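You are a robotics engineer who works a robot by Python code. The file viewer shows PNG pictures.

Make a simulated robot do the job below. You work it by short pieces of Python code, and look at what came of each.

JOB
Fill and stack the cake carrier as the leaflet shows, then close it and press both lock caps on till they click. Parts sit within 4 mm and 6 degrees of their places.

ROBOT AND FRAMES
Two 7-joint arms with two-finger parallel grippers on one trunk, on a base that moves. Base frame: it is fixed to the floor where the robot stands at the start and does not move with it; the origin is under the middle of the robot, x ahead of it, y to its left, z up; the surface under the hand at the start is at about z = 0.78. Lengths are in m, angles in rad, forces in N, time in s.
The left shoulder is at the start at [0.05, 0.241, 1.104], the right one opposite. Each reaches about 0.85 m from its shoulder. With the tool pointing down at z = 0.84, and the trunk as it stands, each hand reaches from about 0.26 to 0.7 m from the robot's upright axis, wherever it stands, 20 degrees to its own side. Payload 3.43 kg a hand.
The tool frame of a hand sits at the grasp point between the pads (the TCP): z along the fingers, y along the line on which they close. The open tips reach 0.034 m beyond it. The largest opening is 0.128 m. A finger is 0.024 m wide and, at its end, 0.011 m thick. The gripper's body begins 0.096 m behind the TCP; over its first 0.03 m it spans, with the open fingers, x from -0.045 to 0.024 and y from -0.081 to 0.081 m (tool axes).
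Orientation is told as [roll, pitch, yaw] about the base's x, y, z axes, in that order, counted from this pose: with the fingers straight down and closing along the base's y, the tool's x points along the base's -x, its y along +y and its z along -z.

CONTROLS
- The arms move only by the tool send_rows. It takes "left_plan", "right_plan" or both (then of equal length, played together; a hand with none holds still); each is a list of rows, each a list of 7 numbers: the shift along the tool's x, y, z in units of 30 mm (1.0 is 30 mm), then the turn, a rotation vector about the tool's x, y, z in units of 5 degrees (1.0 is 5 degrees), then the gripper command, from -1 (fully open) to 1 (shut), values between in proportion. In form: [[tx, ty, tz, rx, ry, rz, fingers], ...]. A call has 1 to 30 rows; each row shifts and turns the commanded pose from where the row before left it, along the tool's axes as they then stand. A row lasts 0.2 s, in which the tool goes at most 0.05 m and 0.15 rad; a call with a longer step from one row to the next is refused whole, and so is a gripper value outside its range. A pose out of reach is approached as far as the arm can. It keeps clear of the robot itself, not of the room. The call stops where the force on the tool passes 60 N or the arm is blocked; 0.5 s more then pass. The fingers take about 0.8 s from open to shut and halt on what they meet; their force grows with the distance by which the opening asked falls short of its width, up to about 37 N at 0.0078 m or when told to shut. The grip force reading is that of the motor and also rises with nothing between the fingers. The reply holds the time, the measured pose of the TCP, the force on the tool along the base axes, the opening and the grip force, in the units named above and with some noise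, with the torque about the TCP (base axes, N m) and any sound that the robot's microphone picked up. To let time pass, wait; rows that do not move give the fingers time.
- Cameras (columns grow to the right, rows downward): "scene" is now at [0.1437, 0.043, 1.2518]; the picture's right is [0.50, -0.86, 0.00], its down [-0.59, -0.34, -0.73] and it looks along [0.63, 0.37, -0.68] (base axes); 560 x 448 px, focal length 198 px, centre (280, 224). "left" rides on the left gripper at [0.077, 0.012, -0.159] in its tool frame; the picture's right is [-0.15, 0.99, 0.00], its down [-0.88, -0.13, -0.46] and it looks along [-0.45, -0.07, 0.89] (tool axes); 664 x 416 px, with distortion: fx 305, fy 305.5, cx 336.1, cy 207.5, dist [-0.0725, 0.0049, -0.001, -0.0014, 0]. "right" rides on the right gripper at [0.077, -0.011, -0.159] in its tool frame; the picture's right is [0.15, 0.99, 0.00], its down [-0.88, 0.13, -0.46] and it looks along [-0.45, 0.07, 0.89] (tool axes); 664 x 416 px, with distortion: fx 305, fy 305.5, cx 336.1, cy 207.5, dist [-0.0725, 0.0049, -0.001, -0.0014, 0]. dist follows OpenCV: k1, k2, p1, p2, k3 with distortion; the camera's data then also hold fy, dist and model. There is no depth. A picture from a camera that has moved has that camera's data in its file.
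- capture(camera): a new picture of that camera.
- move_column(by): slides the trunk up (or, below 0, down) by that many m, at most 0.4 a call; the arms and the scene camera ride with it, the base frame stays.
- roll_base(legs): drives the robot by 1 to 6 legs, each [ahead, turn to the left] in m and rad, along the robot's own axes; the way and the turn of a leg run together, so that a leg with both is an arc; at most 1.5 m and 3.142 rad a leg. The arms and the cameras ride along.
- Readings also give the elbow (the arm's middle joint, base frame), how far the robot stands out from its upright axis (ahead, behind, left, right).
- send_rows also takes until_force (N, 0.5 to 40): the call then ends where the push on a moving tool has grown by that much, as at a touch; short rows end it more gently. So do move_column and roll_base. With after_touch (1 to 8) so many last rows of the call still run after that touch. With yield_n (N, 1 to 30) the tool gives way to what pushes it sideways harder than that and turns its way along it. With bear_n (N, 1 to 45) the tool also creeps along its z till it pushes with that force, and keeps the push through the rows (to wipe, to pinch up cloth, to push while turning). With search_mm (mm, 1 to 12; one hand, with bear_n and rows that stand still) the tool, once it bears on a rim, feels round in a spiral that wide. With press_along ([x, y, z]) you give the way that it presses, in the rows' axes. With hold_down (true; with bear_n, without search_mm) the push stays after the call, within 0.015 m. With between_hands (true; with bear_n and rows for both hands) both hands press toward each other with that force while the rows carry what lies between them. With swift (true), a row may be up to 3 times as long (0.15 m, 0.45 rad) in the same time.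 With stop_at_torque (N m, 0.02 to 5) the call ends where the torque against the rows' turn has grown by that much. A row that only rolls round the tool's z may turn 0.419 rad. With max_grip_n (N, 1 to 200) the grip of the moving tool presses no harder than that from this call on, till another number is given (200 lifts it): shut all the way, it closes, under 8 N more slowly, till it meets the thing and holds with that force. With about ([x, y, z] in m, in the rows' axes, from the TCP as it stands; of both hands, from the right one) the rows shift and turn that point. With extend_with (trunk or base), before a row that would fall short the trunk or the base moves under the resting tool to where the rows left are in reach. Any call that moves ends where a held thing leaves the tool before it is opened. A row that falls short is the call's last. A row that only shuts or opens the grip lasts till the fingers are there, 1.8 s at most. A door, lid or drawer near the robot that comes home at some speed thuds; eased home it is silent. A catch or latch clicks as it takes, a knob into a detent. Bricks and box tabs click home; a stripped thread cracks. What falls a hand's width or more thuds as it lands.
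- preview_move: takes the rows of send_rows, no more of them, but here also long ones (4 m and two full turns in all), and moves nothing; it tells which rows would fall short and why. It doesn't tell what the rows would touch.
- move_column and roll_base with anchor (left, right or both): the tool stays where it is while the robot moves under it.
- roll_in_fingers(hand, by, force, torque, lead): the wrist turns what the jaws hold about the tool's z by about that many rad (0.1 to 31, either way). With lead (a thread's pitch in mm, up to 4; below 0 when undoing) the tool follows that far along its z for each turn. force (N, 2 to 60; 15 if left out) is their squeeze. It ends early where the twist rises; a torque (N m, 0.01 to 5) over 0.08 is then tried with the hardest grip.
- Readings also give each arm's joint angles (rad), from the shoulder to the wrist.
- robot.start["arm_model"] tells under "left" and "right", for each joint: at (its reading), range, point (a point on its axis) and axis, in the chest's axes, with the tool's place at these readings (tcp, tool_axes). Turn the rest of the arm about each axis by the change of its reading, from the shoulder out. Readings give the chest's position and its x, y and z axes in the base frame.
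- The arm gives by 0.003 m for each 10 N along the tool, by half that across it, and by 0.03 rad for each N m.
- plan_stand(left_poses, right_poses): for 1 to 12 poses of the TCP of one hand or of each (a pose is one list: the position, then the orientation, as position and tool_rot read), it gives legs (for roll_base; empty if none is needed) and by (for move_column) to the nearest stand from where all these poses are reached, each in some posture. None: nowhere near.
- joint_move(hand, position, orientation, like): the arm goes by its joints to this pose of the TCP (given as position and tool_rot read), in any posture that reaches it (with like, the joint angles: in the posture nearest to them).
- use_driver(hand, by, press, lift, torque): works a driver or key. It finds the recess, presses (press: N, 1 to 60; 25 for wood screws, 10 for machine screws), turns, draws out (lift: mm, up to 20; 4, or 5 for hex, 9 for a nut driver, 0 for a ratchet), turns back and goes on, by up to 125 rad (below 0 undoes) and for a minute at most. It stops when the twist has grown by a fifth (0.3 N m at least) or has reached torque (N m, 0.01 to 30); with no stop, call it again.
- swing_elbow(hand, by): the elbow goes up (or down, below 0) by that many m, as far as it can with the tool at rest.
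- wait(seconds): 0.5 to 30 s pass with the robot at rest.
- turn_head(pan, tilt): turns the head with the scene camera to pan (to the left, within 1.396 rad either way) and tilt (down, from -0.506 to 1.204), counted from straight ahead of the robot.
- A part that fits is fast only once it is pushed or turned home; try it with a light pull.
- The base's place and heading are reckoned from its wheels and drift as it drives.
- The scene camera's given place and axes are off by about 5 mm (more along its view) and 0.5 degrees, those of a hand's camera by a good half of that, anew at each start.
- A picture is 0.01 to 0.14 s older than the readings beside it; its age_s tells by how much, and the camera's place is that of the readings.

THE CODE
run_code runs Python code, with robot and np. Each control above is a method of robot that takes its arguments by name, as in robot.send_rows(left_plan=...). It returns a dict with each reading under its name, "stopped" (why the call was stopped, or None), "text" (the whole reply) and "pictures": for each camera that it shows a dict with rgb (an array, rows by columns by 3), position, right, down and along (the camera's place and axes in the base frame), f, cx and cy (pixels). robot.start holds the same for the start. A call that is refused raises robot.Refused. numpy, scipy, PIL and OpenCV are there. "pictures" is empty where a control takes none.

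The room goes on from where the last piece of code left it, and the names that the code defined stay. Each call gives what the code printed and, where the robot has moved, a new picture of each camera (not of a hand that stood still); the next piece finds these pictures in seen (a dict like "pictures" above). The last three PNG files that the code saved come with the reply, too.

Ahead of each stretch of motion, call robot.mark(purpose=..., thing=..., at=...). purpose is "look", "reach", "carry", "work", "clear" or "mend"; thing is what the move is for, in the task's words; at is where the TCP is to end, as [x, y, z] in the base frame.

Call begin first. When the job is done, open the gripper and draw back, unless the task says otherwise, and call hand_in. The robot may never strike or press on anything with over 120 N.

Request:
begin()

```text
The code runs in /workdir/runs/start0.
time: 0.0
left_position: [0.3505, 0.4501, 1.066]
left_tool_rot: [0.0, 0.001, 0.0]
left_wrist_force: [-1.0, 0.2, 0.1]
left_moment: [-0.01, 0.0, 0.02]
left_grip_width: 0.128
left_gripper_force: 0.1
left_joint angles: [0.026, 1.993, 0.281, 1.777, 2.056, -1.761, 0.307]
left_elbow: [0.066, 0.5232, 1.2366]
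right_position: [0.4411, 0.0037, 1.0597]
right_tool_rot: [0.0, 0.0, -0.001]
right_wrist_force: [-0.3, 0.1, -0.7]
right_moment: [-0.01, 0.0, -0.01]
right_grip_width: 0.1281
right_gripper_force: 0.0
right_joint angles: [1.861, 0.138, -1.335, 1.363, -1.333, 1.89, -1.843]
right_elbow: [0.3425, -0.267, 1.2005]
trunk travel left (down, up): [-0.275, 0.126]
robot x, y, heading: [0.0031, 0.0025, -0.006]
stands out: [0.485, 0.28, 0.59, 0.329]
chest position: [0.0, -0.0001, 1.1038]
chest axes: [[1.0, 0.0, 0.0], [0.0, 1.0, 0.0], [0.0, 0.0, 1.0]]
head pan, tilt: [0.527, 0.752]
at 0 s; pictures: scene, right, left
```

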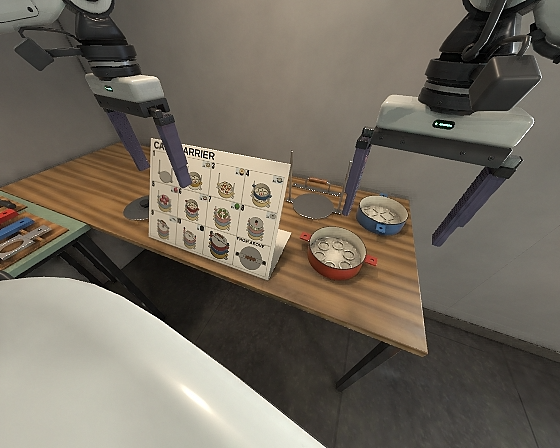

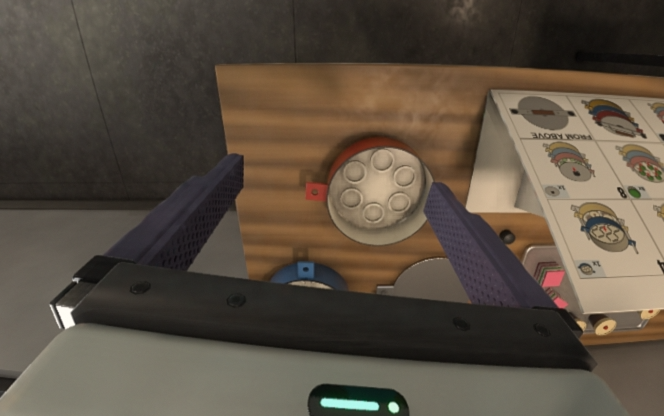

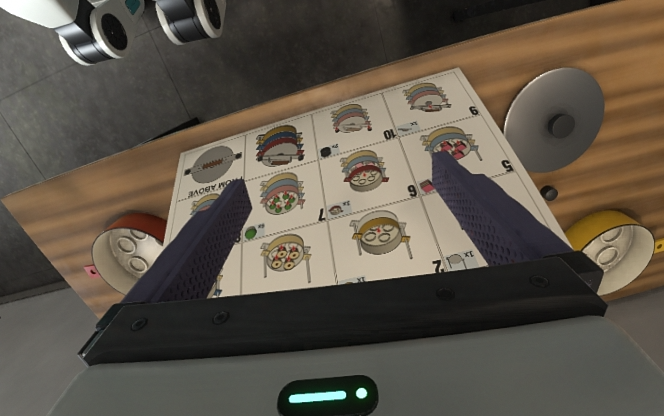

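```python
from PIL import Image
import cv2, os
print(os.getcwd())
print(robot.start.keys())
P=robot.start['pictures']
for k,v in P.items():
    print(k,{a:(b if a!='rgb' else b.shape) for a,b in v.items()})
def save(rgb,name,box=None,scale=2,rot=0):
    im=Image.fromarray(np.asarray(rgb).astype(np.uint8))
    if box: im=im.crop(box)
    im=im.resize((int(im.width*scale),int(im.height*scale)),Image.LANCZOS)
    if rot: im=im.rotate(rot,expand=True)
    im.save(name)
save(P['scene']['rgb'],'a.png',(110,110,440,310),4)
save(P['left']['rgb'],'b.png',(150,50,600,320),3,180)
save(P['right']['rgb'],'c.png',(200,50,664,360),3,180)
print(robot.start['arm_model'])
```

```text
/workdir/runs/start0
dict_keys(['stopped', 'text', 'time', 'left_position', 'left_tool_rot', 'left_wrist_force', 'left_moment', 'left_grip_width', 'left_gripper_force', 'left_joint angles', 'left_elbow', 'right_position', 'right_tool_rot', 'right_wrist_force', 'right_moment', 'right_grip_width', 'right_gripper_force', 'right_joint angles', 'right_elbow', 'trunk travel left (down, up)', 'robot x, y, heading', 'stands out', 'chest position', 'chest axes', 'head pan, tilt', 'pictures', 'arm_model'])
scene {'position': array([0.1437, 0.043 , 1.2518]), 'right': array([ 0.5034, -0.8641,  0.    ]), 'down': array([-0.5903, -0.3439, -0.7303]), 'along': array([ 0.631 ,  0.3676, -0.6831]), 'f': 198.2, 'cx': 280.0, 'cy': 224.0, 'age_s': 0.108, 'rgb': (448, 560, 3)}
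right {'position': array([ 0.3634, -0.0094,  1.2178]), 'right': array([-0.1468,  0.9892,  0.0023]), 'down': array([0.8802, 0.1295, 0.4565]), 'along': array([ 0.4512,  0.069 , -0.8897]), 'f': 305.0, 'cx': 336.1, 'cy': 207.5, 'fy': 305.5, 'dist': array([-0.0725,  0.0049, -0.001 , -0.0014,  0.    ]), 'model': 'radial', 'age_s': 0.108, 'rgb': (416, 664, 3)}
left {'position': array([0.2742, 0.4603, 1.2252]), 'right': array([ 0.1487,  0.9889, -0.0014]), 'down': array([ 0.8799, -0.1317,  0.4566]), 'along': array([ 0.4513, -0.069 , -0.8896]), 'f': 305.0, 'cx': 336.1, 'cy': 207.5, 'fy': 305.5, 'dist': array([-0.0725,  0.0049, -0.001 , -0.0014,  0.    ]), 'model': 'radial', 'age_s': 0.091, 'rgb': (416, 664, 3)}
{'left': {'at': [0.02618, 1.99264, 0.28135, 1.77622, 2.05582, -1.76104, 0.30735], 'range': [[-1.15192, 2.96706], [-0.40143, 2.56563], [-2.56563, 2.56563], [0.03491, 2.51327], [-2.86234, 2.86234], [-2.00713, 2.00713], [-3.00197, 3.00197]], 'point': [[0.05, 0.1767, 0.0], [0.05, 0.2411, 0.0], [0.049, 0.326, 0.0381], [0.0657, 0.5217, 0.1324], [0.1593, 0.5106, 0.1597], [0.3502, 0.4499, 0.1983], [0.3502, 0.4499, 0.1433]], 'axis': [[0.0, -1.0, 0.0], [0.9997, 0.0, 0.0262], [0.0107, -0.9123, -0.4093], [0.3005, 0.3933, -0.8689], [-0.9358, 0.2974, -0.1891], [-0.3029, -0.953, 0.0004], [0.0001, 0.0004, 1.0]], 'slides': [False, False, False, False, False, False, False], 'tcp': [0.3502, 0.4498, -0.0377], 'tool_axes': [[-1.0, 0.0004, 0.0001], [0.0004, 1.0, -0.0004], [-0.0001, -0.0004, -1.0]]}, 'right': {'at': [1.86052, 0.13788, -1.33483, 1.36363, -1.33413, 1.89072, -1.84272], 'range': [[-1.15192, 2.96706], [-0.40143, 2.56563], [-2.56563, 2.56563], [0.03491, 2.51327], [-2.86234, 2.86234], [-2.00713, 2.00713], [-3.00197, 3.00197]], 'point': [[0.05, -0.1768, 0.0], [0.05, -0.2412, 0.0], [0.1383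, -0.2539, 0.0263], [0.3455, -0.2645, 0.093], [0.3883, -0.1834, 0.1276], [0.4403, 0.0031, 0.1919], [0.4404, 0.0032, 0.1369]], 'axis': [[0.0, -1.0, 0.0], [0.2857, 0.0, -0.9583], [0.9492, -0.1374, 0.283], [-0.3085, -0.2316, 0.9226], [0.2551, 0.9142, 0.3149], [-0.9632, 0.2689, -0.0005], [0.0006, 0.0003, -1.0]], 'slides': [False, False, False, False, False, False, False], 'tcp': [0.4405, 0.0032, -0.0441], 'tool_axes': [[-1.0, 0.0004, -0.0006], [0.0004, 1.0, 0.0003], [0.0006, 0.0003, -1.0]]}}
at 0 s; pictures: a.png, b.png, c.png
```

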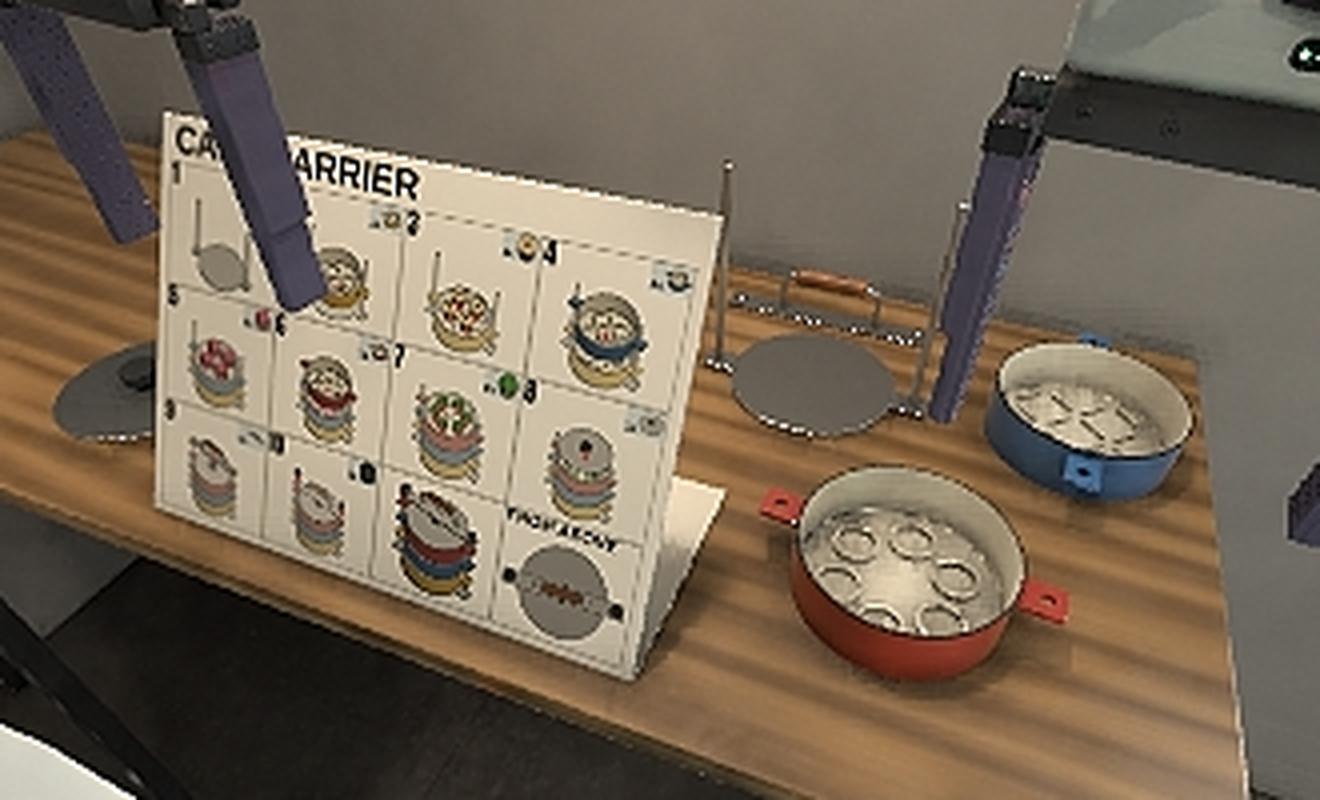

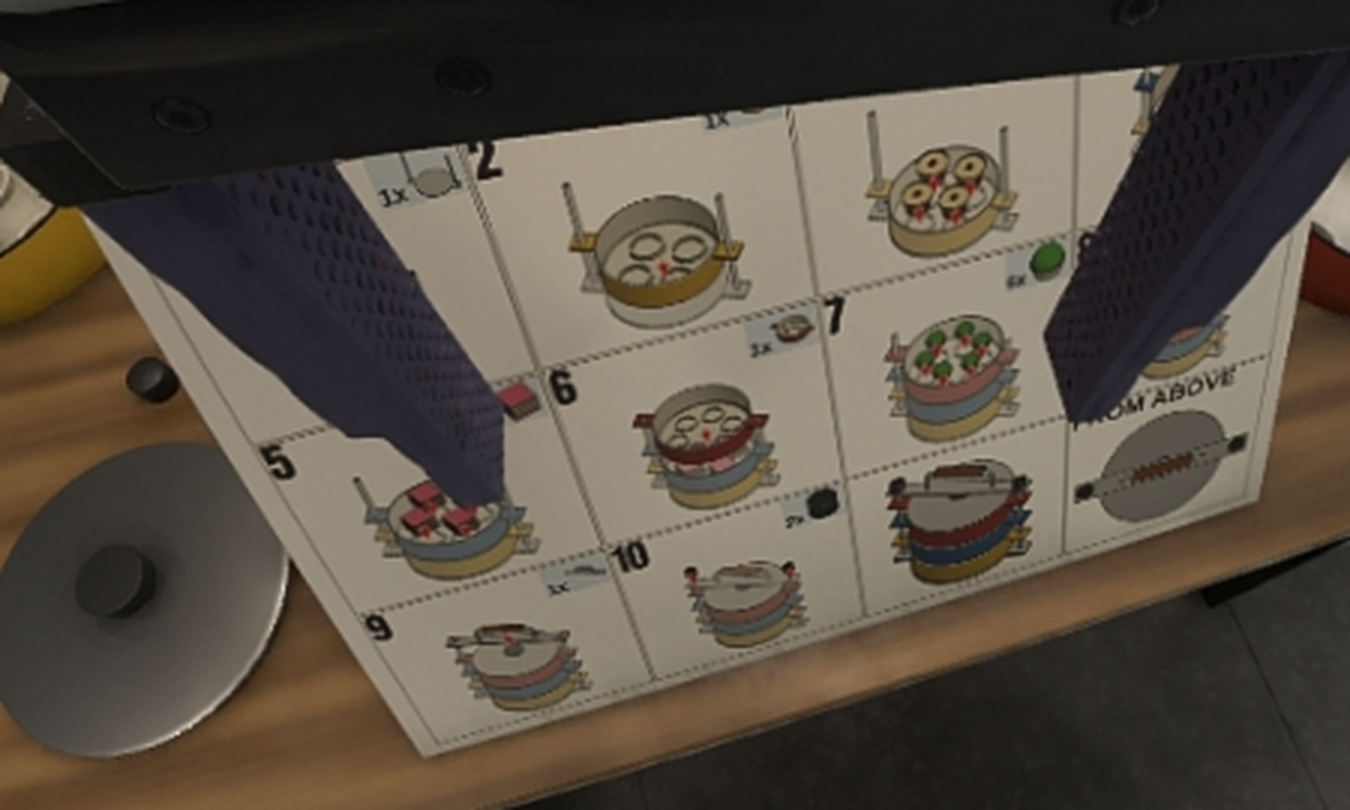

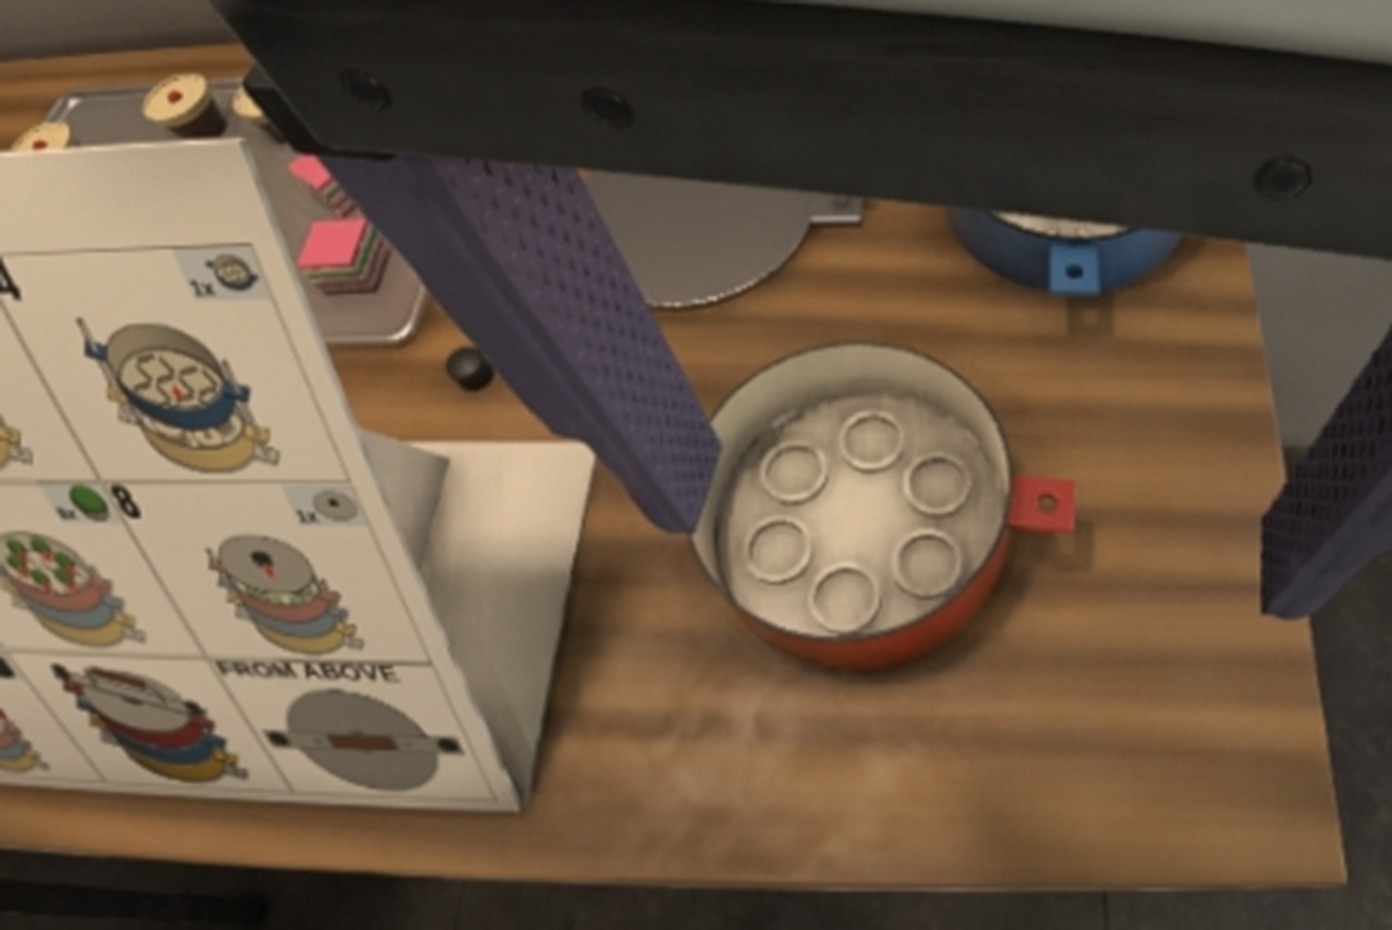

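```python
from scipy.spatial.transform import Rotation as Rot
from PIL import ImageDraw
def Kd(c):
    K=np.array([[c['f'],0,c['cx']],[0,c.get('fy',c['f']),c['cy']],[0,0,1.]])
    return K,np.array(c.get('dist',np.zeros(5)),float)
def Rc(c): return np.stack([c['right'],c['down'],c['along']],1)
def ray(c,uv):
    K,d=Kd(c); uv=np.array(uv,float).reshape(-1,1,2)
    n=cv2.undistortPointsIter(uv,K,d,None,None,(cv2.TERM_CRITERIA_COUNT|cv2.TERM_CRITERIA_EPS,50,1e-10)).reshape(-1,2)
    r=np.c_[n,np.ones(len(n))]@Rc(c).T
    return r/np.linalg.norm(r,axis=1,keepdims=True)
def hit(c,uv,z):
    r=ray(c,uv); p=np.array(c['position'])
    t=(z-p[2])/r[:,2]
    return (p+r*t[:,None]).squeeze()
def proj(c,X):
    X=np.array(X,float).reshape(-1,3); K,d=Kd(c)
    q=(X-np.array(c['position']))@np.linalg.inv(Rc(c)).T
    x=q[:,0]/q[:,2]; y=q[:,1]/q[:,2]; r2=x*x+y*y
    k=1+d[0]*r2+d[1]*r2*r2+d[4]*r2**3
    xd=x*k+2*d[2]*x*y+d[3]*(r2+2*x*x); yd=y*k+d[2]*(r2+2*y*y)+2*d[3]*x*y
    o=np.c_[K[0,0]*xd+K[0,2],K[1,1]*yd+K[1,2]]
    o[q[:,2]<=0.01]=-1e4
    return o
def tri(obs):
    A=np.zeros((3,3));b=np.zeros(3)
    for c,uv in obs:
        r=ray(c,uv)[0];M=np.eye(3)-np.outer(r,r);A+=M;b+=M@np.array(c['position'])
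    X=np.linalg.solve(A,b)
    return X,[np.round(proj(c,X)[0]-np.array(uv),1) for c,uv in obs]
def ortho(c,z,xr,yr,res=0.001,grid=0.05,name=None):
    # picture: up = +x, left = +y
    xs=np.arange(xr[1],xr[0],-res); ys=np.arange(yr[1],yr[0],-res)
    Y,X=np.meshgrid(ys,xs)
    uv=proj(c,np.c_[X.ravel(),Y.ravel(),np.full(X.size,z)]).astype(np.float32)
    o=cv2.remap(np.asarray(c['rgb']).astype(np.uint8),uv[:,0].reshape(X.shape),uv[:,1].reshape(X.shape),cv2.INTER_CUBIC)
    im=Image.fromarray(o); d=ImageDraw.Draw(im,'RGBA')
    if grid:
        for x in np.arange(np.ceil(xr[0]/grid)*grid,xr[1],grid):
            r=(xr[1]-x)/res; d.line([(0,r),(im.width,r)],fill=(0,255,255,70)); d.text((2,r),'%.3f'%x,fill=(255,255,0))
        for y in np.arange(np.ceil(yr[0]/grid)*grid,yr[1],grid):
            r=(yr[1]-y)/res; d.line([(r,0),(r,im.height)],fill=(0,255,255,70)); d.text((r+1,2),'%.3f'%y,fill=(255,255,0))
    if name: im.save(name)
    return im
P0=P
ortho(P['scene'],0.78,(0.25,1.0),(-0.3,1.2),0.001,0.1,'a.png')
ortho(P['right'],0.78,(0.25,1.0),(-0.3,0.8),0.001,0.1,'b.png')
ortho(P['left'],0.78,(0.2,0.9),(-0.1,1.1),0.001,0.1,'c.png')
```

```text
at 0 s; pictures: a.png, b.png, c.png
```

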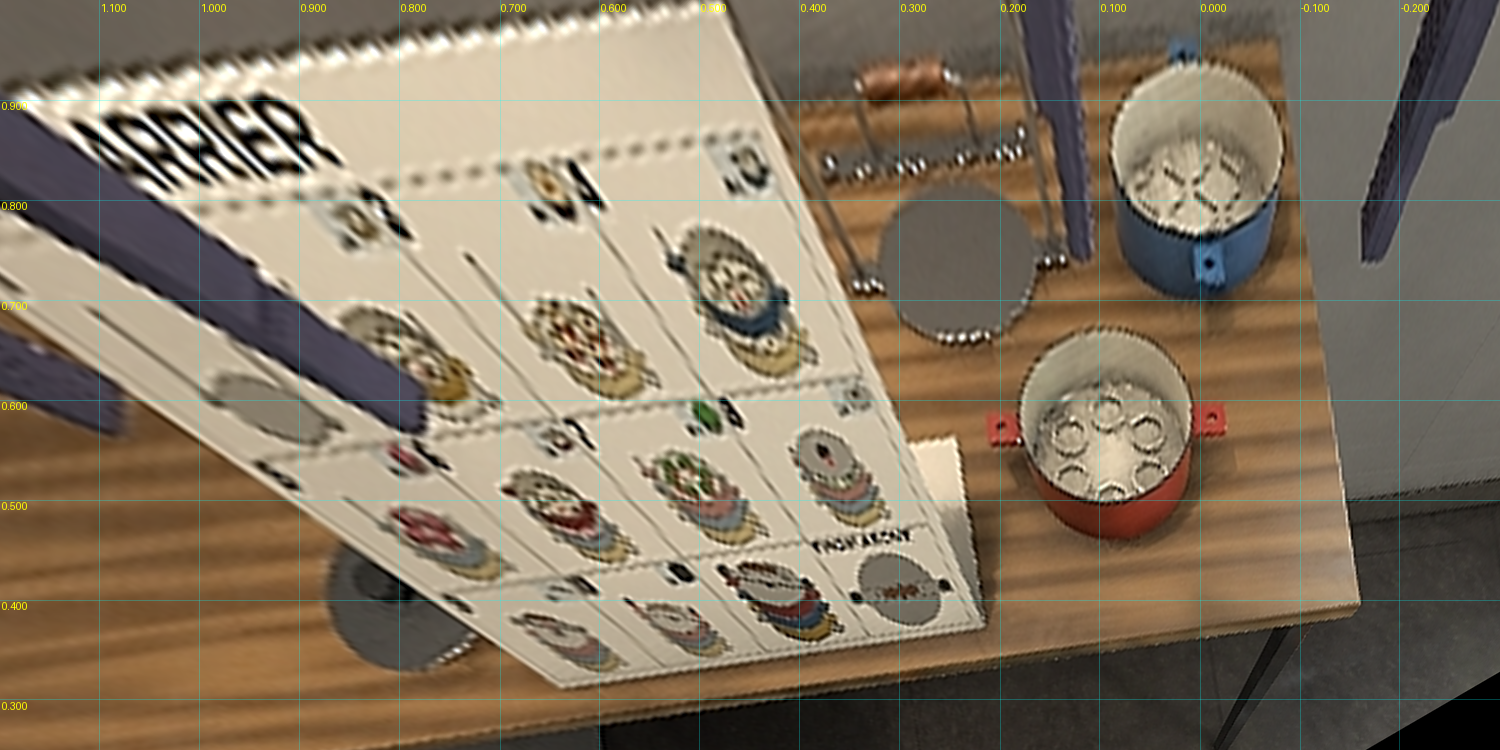

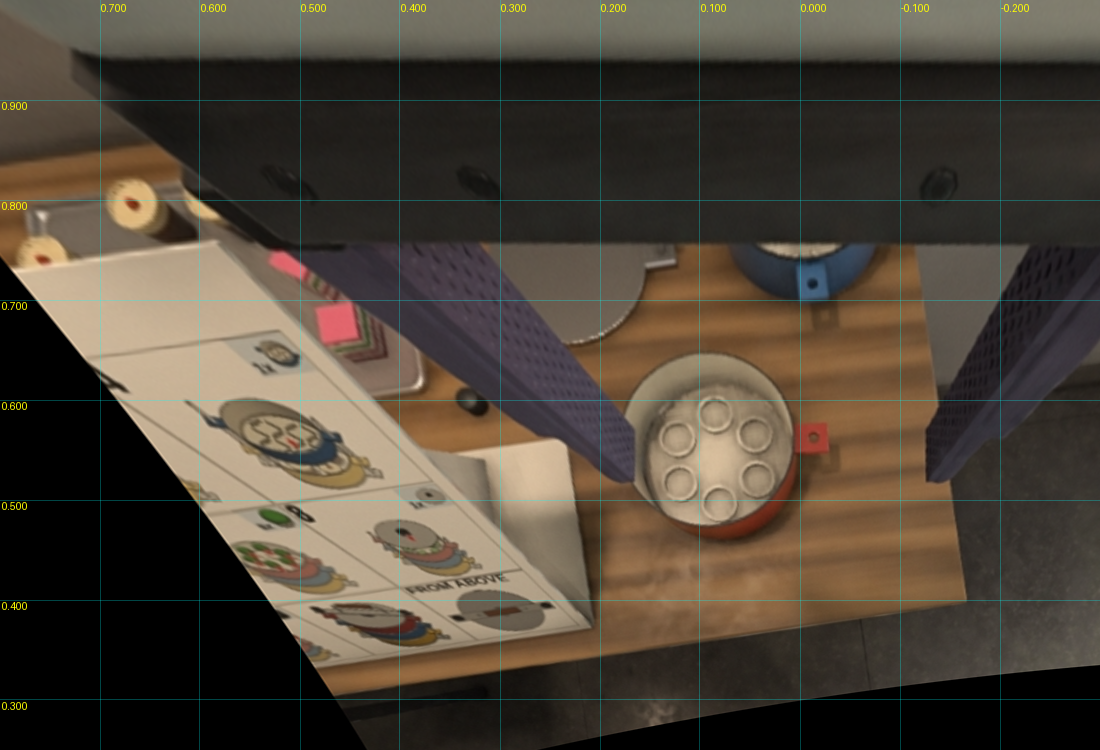

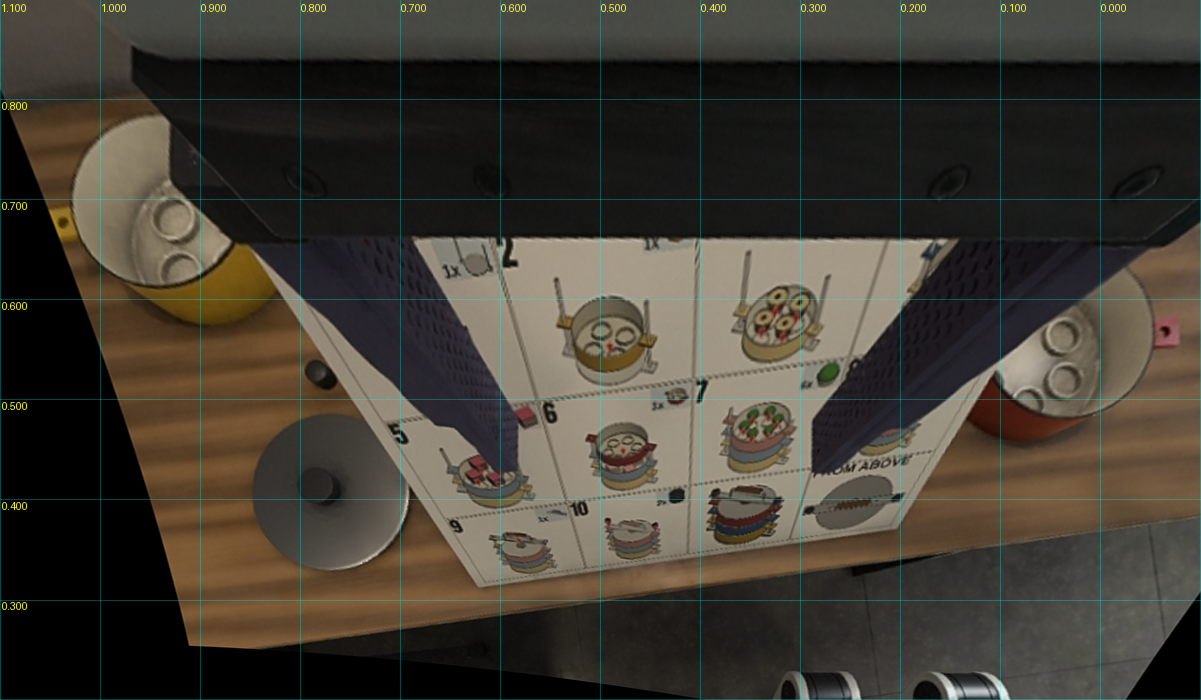

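```python
S,Lc,Rr=P0['scene'],P0['left'],P0['right']
def c2(u,v): return (664-u/3,360-v/3)   # from c.png
def s2(u,v): return (110+u/4-0.4,110+v/4-0.4)
def l2(u,v): return (600-u/3,320-v/3)
print('top right',tri([(S,s2(724,215)),(Rr,c2(243,140))]))
print('bot right',tri([(S,s2(635,680)),(Rr,c2(520,810))]))
print('bot left',tri([(S,s2(156,505)),(Lc,l2(425,757))]))
print('table corner',tri([(S,(427,354)),(Rr,(216,66))]))
print('red ear',tri([(S,s2(1047,600)),(Rr,c2(1047,503))]))
print('blue ear',tri([(S,s2(1083,472)),(Rr,c2(1075,271))]))
print('stand back',tri([(S,s2(725,490)),(Rr,c2(596,445))]))
TR,_=tri([(S,s2(724,215)),(Rr,c2(243,140))]);BR,_=tri([(S,s2(635,680)),(Rr,c2(520,810))]);BL,_=tri([(S,s2(156,505)),(Lc,l2(425,757))])
def rect(c,O,U,V,W,H,name):
    a,b=np.meshgrid(np.linspace(-0.03,1.03,W),np.linspace(1.03,-0.03,H))
    X=O+a.reshape(-1,1)*U+b.reshape(-1,1)*V
    uv=proj(c,X).astype(np.float32)
    o=cv2.remap(np.asarray(c['rgb']).astype(np.uint8),uv[:,0].reshape(H,W),uv[:,1].reshape(H,W),cv2.INTER_CUBIC)
    Image.fromarray(o).save(name)
print(np.linalg.norm(BR-BL),np.linalg.norm(TR-BR))
rect(Lc,BL,BR-BL,TR-BR,1600,1200,'a.png')
rect(Rr,BL,BR-BL,TR-BR,1600,1200,'b.png')
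rect(S,BL,BR-BL,TR-BR,1600,1200,'c.png')
```

```text
top right (array([0.528302  , 0.23773498, 1.03851014]), [array([0.3, 1.1]), array([2.4, 2.4])])
bot right (array([0.37430115, 0.21199289, 0.78004709]), [array([0.5, 0.6]), array([1.3, 0.7])])
bot left (array([0.30973499, 0.61607104, 0.79838021]), [array([ 0.9, -0.4]), array([ 0.6, -2.2])])
table corner (array([ 0.40129983, -0.16705795,  0.766792  ]), [array([1. , 0.5]), array([1.3, 0.4])])
red ear (array([ 0.54813545, -0.0092236 ,  0.81581503]), [array([1. , 0.6]), array([1.8, 0.7])])
blue ear (array([ 0.6912108 , -0.00795233,  0.81493031]), [array([1. , 0.6]), array([1.9, 0.8])])
stand back (array([0.56704585, 0.24487374, 0.77303257]), [array([0.6, 0.9]), array([1.9, 1.2])])
0.4096145116416229 0.3019636835115031
at 0 s; pictures: a.png, b.png, c.png
```

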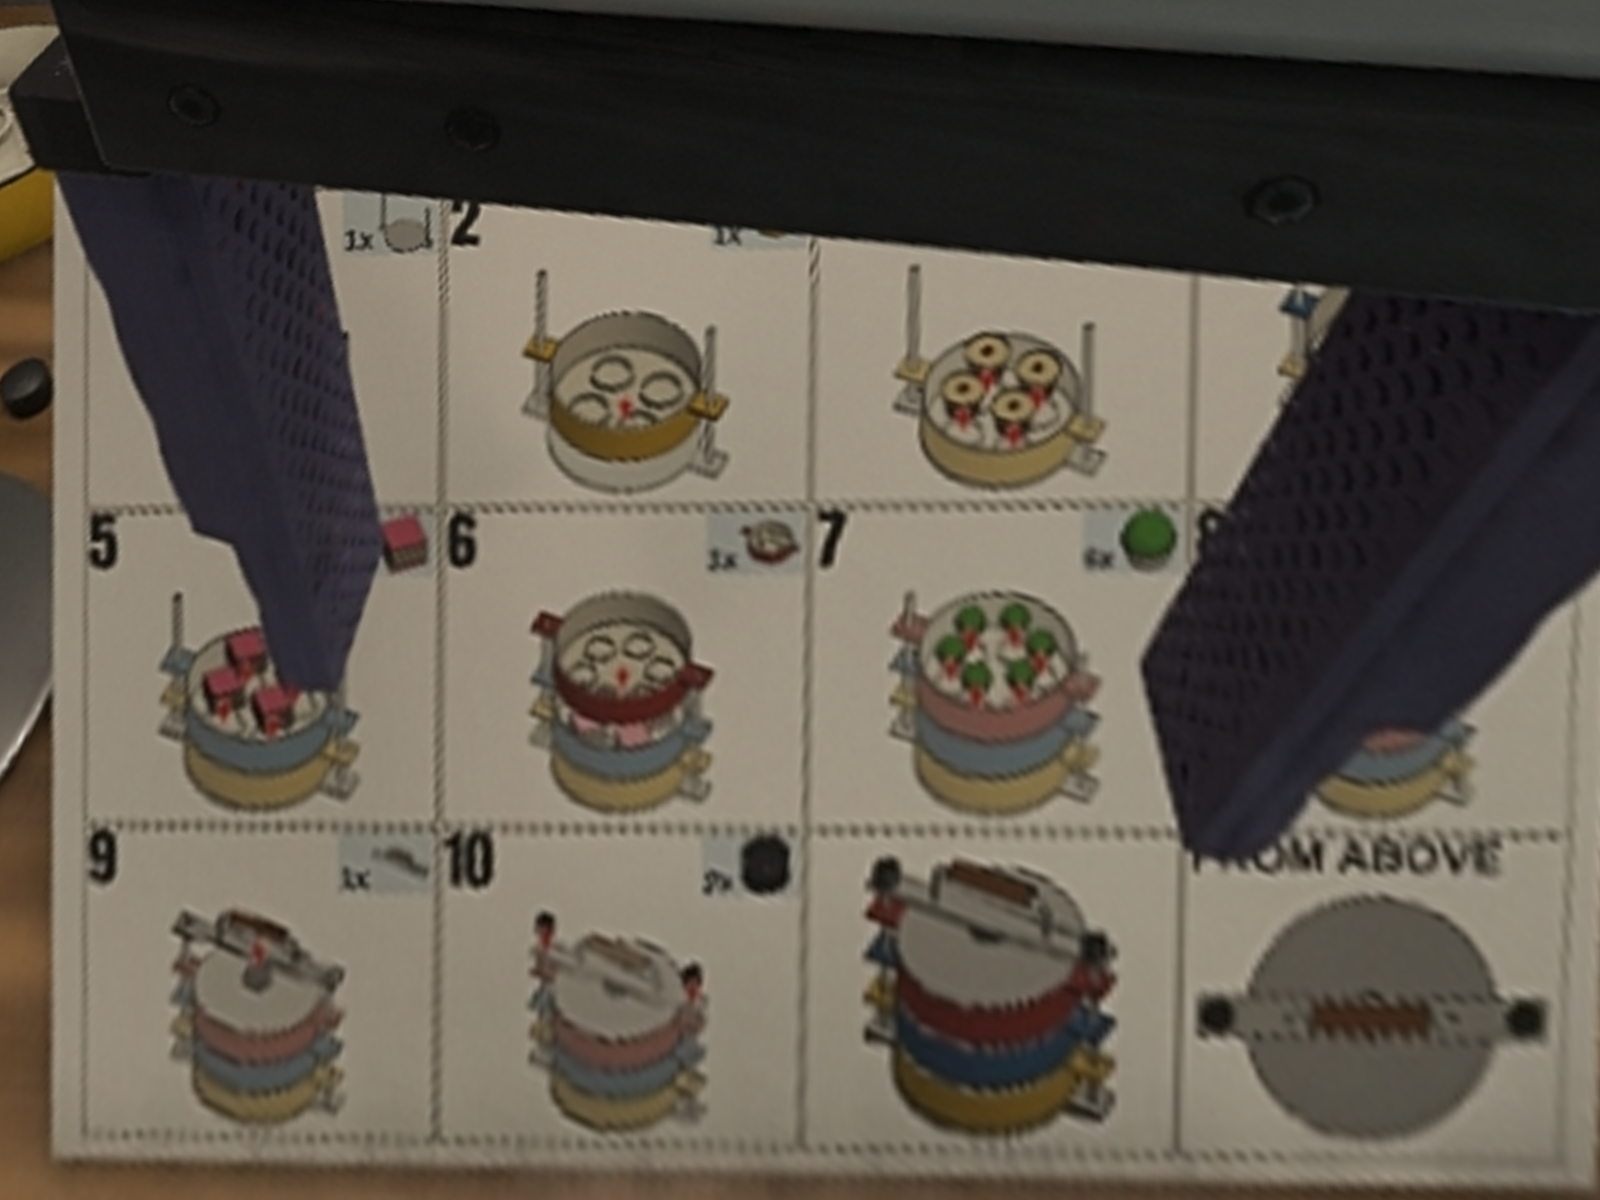

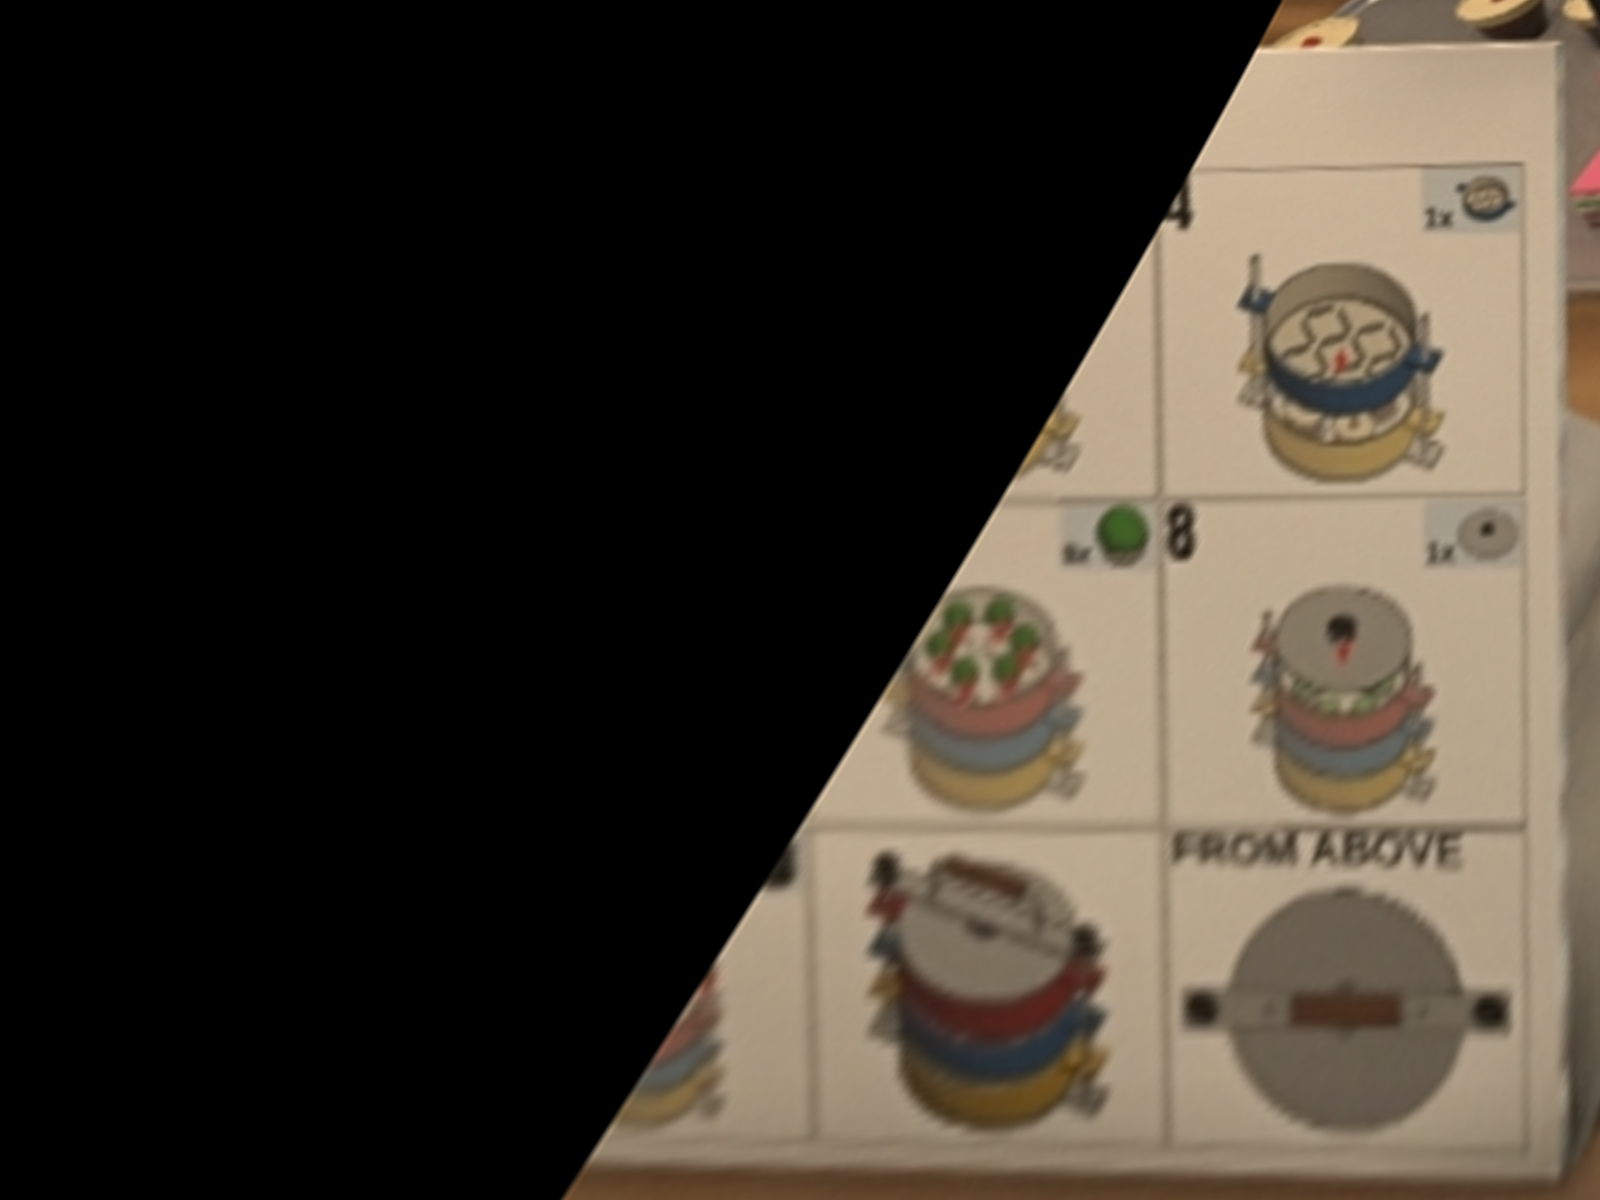

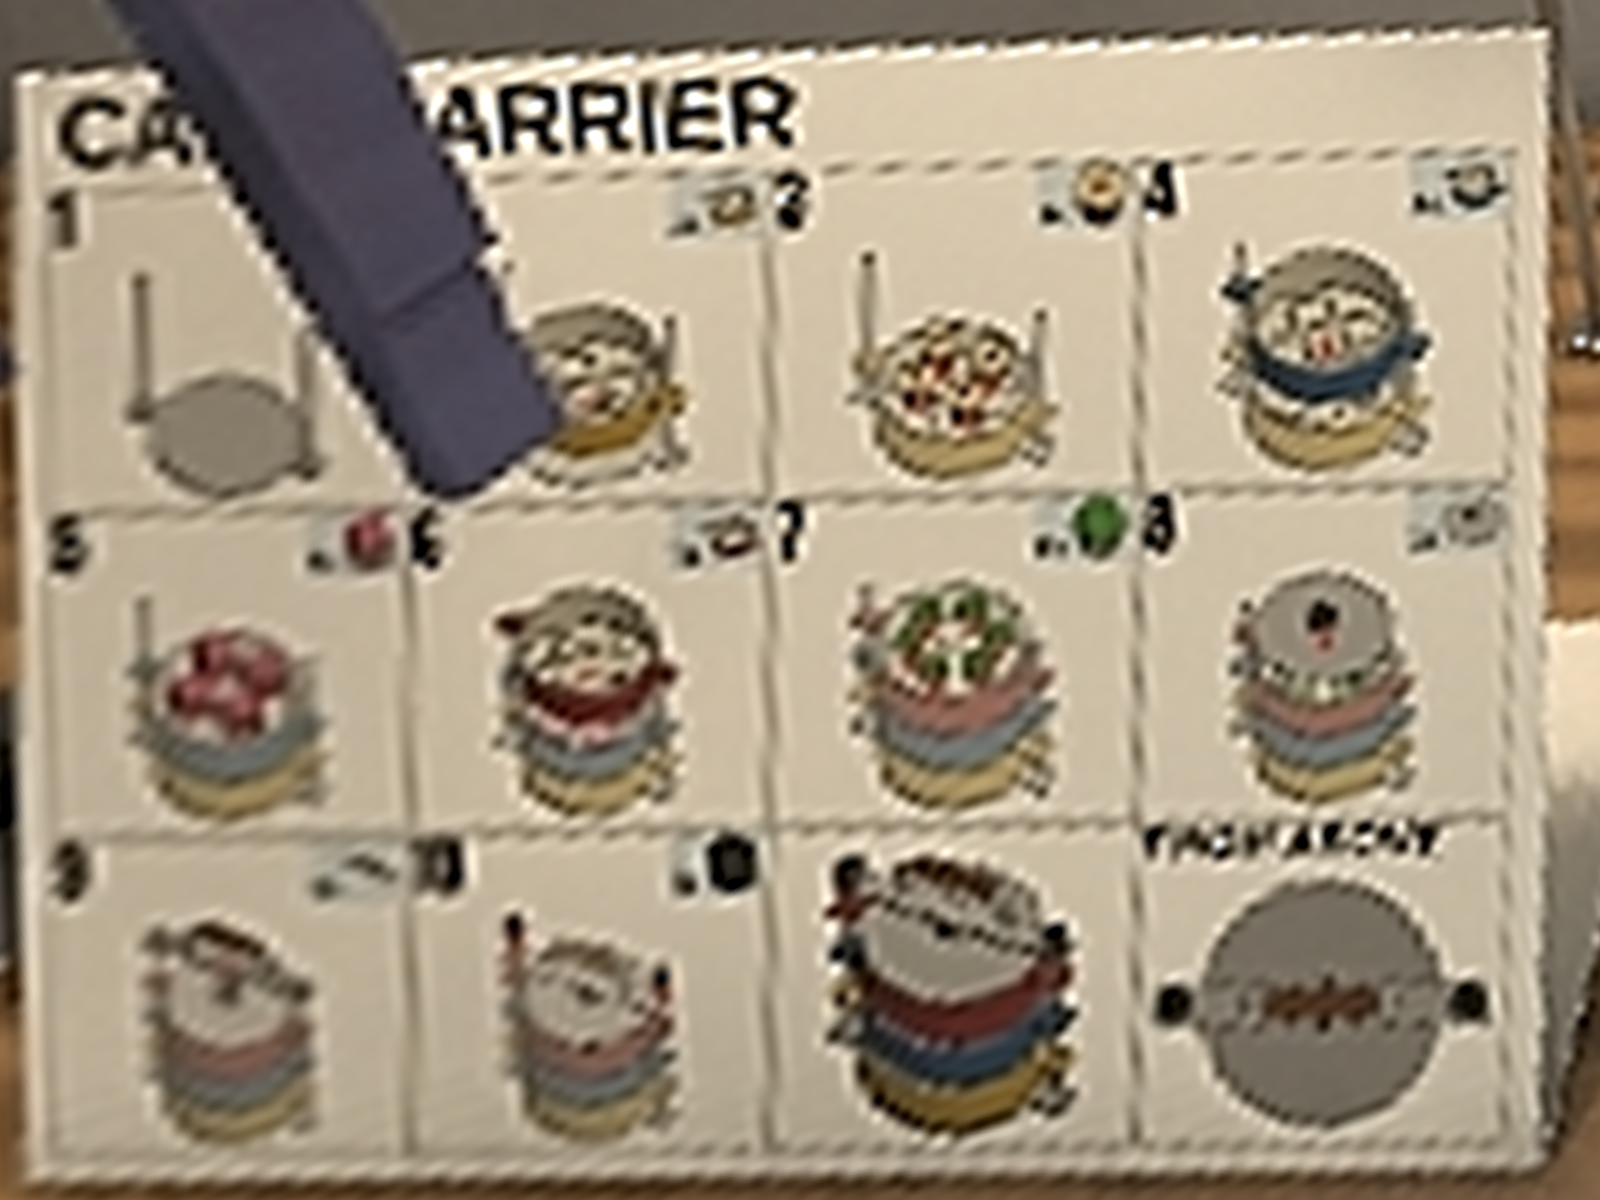

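```python
g=lambda im,ga: (255*(np.asarray(im)/255.)**ga).astype(np.uint8)
save(g(Lc['rgb'],0.6),'a.png',(0,0,400,220),3.5)
save(g(S['rgb'],0.6),'b.png',None,2.5)
save(g(Rr['rgb'],0.6),'c.png',None,2)
for uv in [(85,63),(110,35),(180,42),(208,12)]:
    print(uv,[np.round(hit(Lc,uv,z),3) for z in (0.0,0.1,0.2,0.3,0.4,0.5,0.6)])
print(robot.start['text'])
```

```text
(85, 63) [array([ 0.138, -0.495,  0.   ]), array([ 0.149, -0.417,  0.1  ]), array([ 0.16 , -0.339,  0.2  ]), array([ 0.172, -0.261,  0.3  ]), array([ 0.183, -0.183,  0.4  ]), array([ 0.194, -0.105,  0.5  ]), array([ 0.205, -0.027,  0.6  ])]
(110, 35) [array([ 0.068, -0.352,  0.   ]), array([ 0.085, -0.285,  0.1  ]), array([ 0.102, -0.219,  0.2  ]), array([ 0.119, -0.153,  0.3  ]), array([ 0.135, -0.087,  0.4  ]), array([ 0.152, -0.02 ,  0.5  ]), array([0.169, 0.046, 0.6  ])]
(180, 42) [array([ 0.142, -0.096,  0.   ]), array([ 0.153, -0.051,  0.1  ]), array([ 0.164, -0.006,  0.2  ]), array([0.175, 0.04 , 0.3  ]), array([0.185, 0.085, 0.4  ]), array([0.196, 0.131, 0.5  ]), array([0.207, 0.176, 0.6  ])]
(208, 12) [array([0.068, 0.036, 0.   ]), array([0.085, 0.07 , 0.1  ]), array([0.102, 0.105, 0.2  ]), array([0.119, 0.14 , 0.3  ]), array([0.135, 0.174, 0.4  ]), array([0.152, 0.209, 0.5  ]), array([0.169, 0.244, 0.6  ])]
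time: 0.0
left_position: [0.3505, 0.4501, 1.066]
left_tool_rot: [0.0, 0.001, 0.0]
left_wrist_force: [-1.0, 0.2, 0.1]
left_moment: [-0.01, 0.0, 0.02]
left_grip_width: 0.128
left_gripper_force: 0.1
left_joint angles: [0.026, 1.993, 0.281, 1.777, 2.056, -1.761, 0.307]
left_elbow: [0.066, 0.5232, 1.2366]
right_position: [0.4411, 0.0037, 1.0597]
right_tool_rot: [0.0, 0.0, -0.001]
right_wrist_force: [-0.3, 0.1, -0.7]
right_moment: [-0.01, 0.0, -0.01]
right_grip_width: 0.1281
right_gripper_force: 0.0
right_joint angles: [1.861, 0.138, -1.335, 1.363, -1.333, 1.89, -1.843]
right_elbow: [0.3425, -0.267, 1.2005]
trunk travel left (down, up): [-0.275, 0.126]
robot x, y, heading: [0.0031, 0.0025, -0.006]
stands out: [0.485, 0.28, 0.59, 0.329]
chest position: [0.0, -0.0001, 1.1038]
chest axes: [[1.0, 0.0, 0.0], [0.0, 1.0, 0.0], [0.0, 0.0, 1.0]]
head pan, tilt: [0.527, 0.752]
at 0 s; pictures: a.png, b.png, c.png
```

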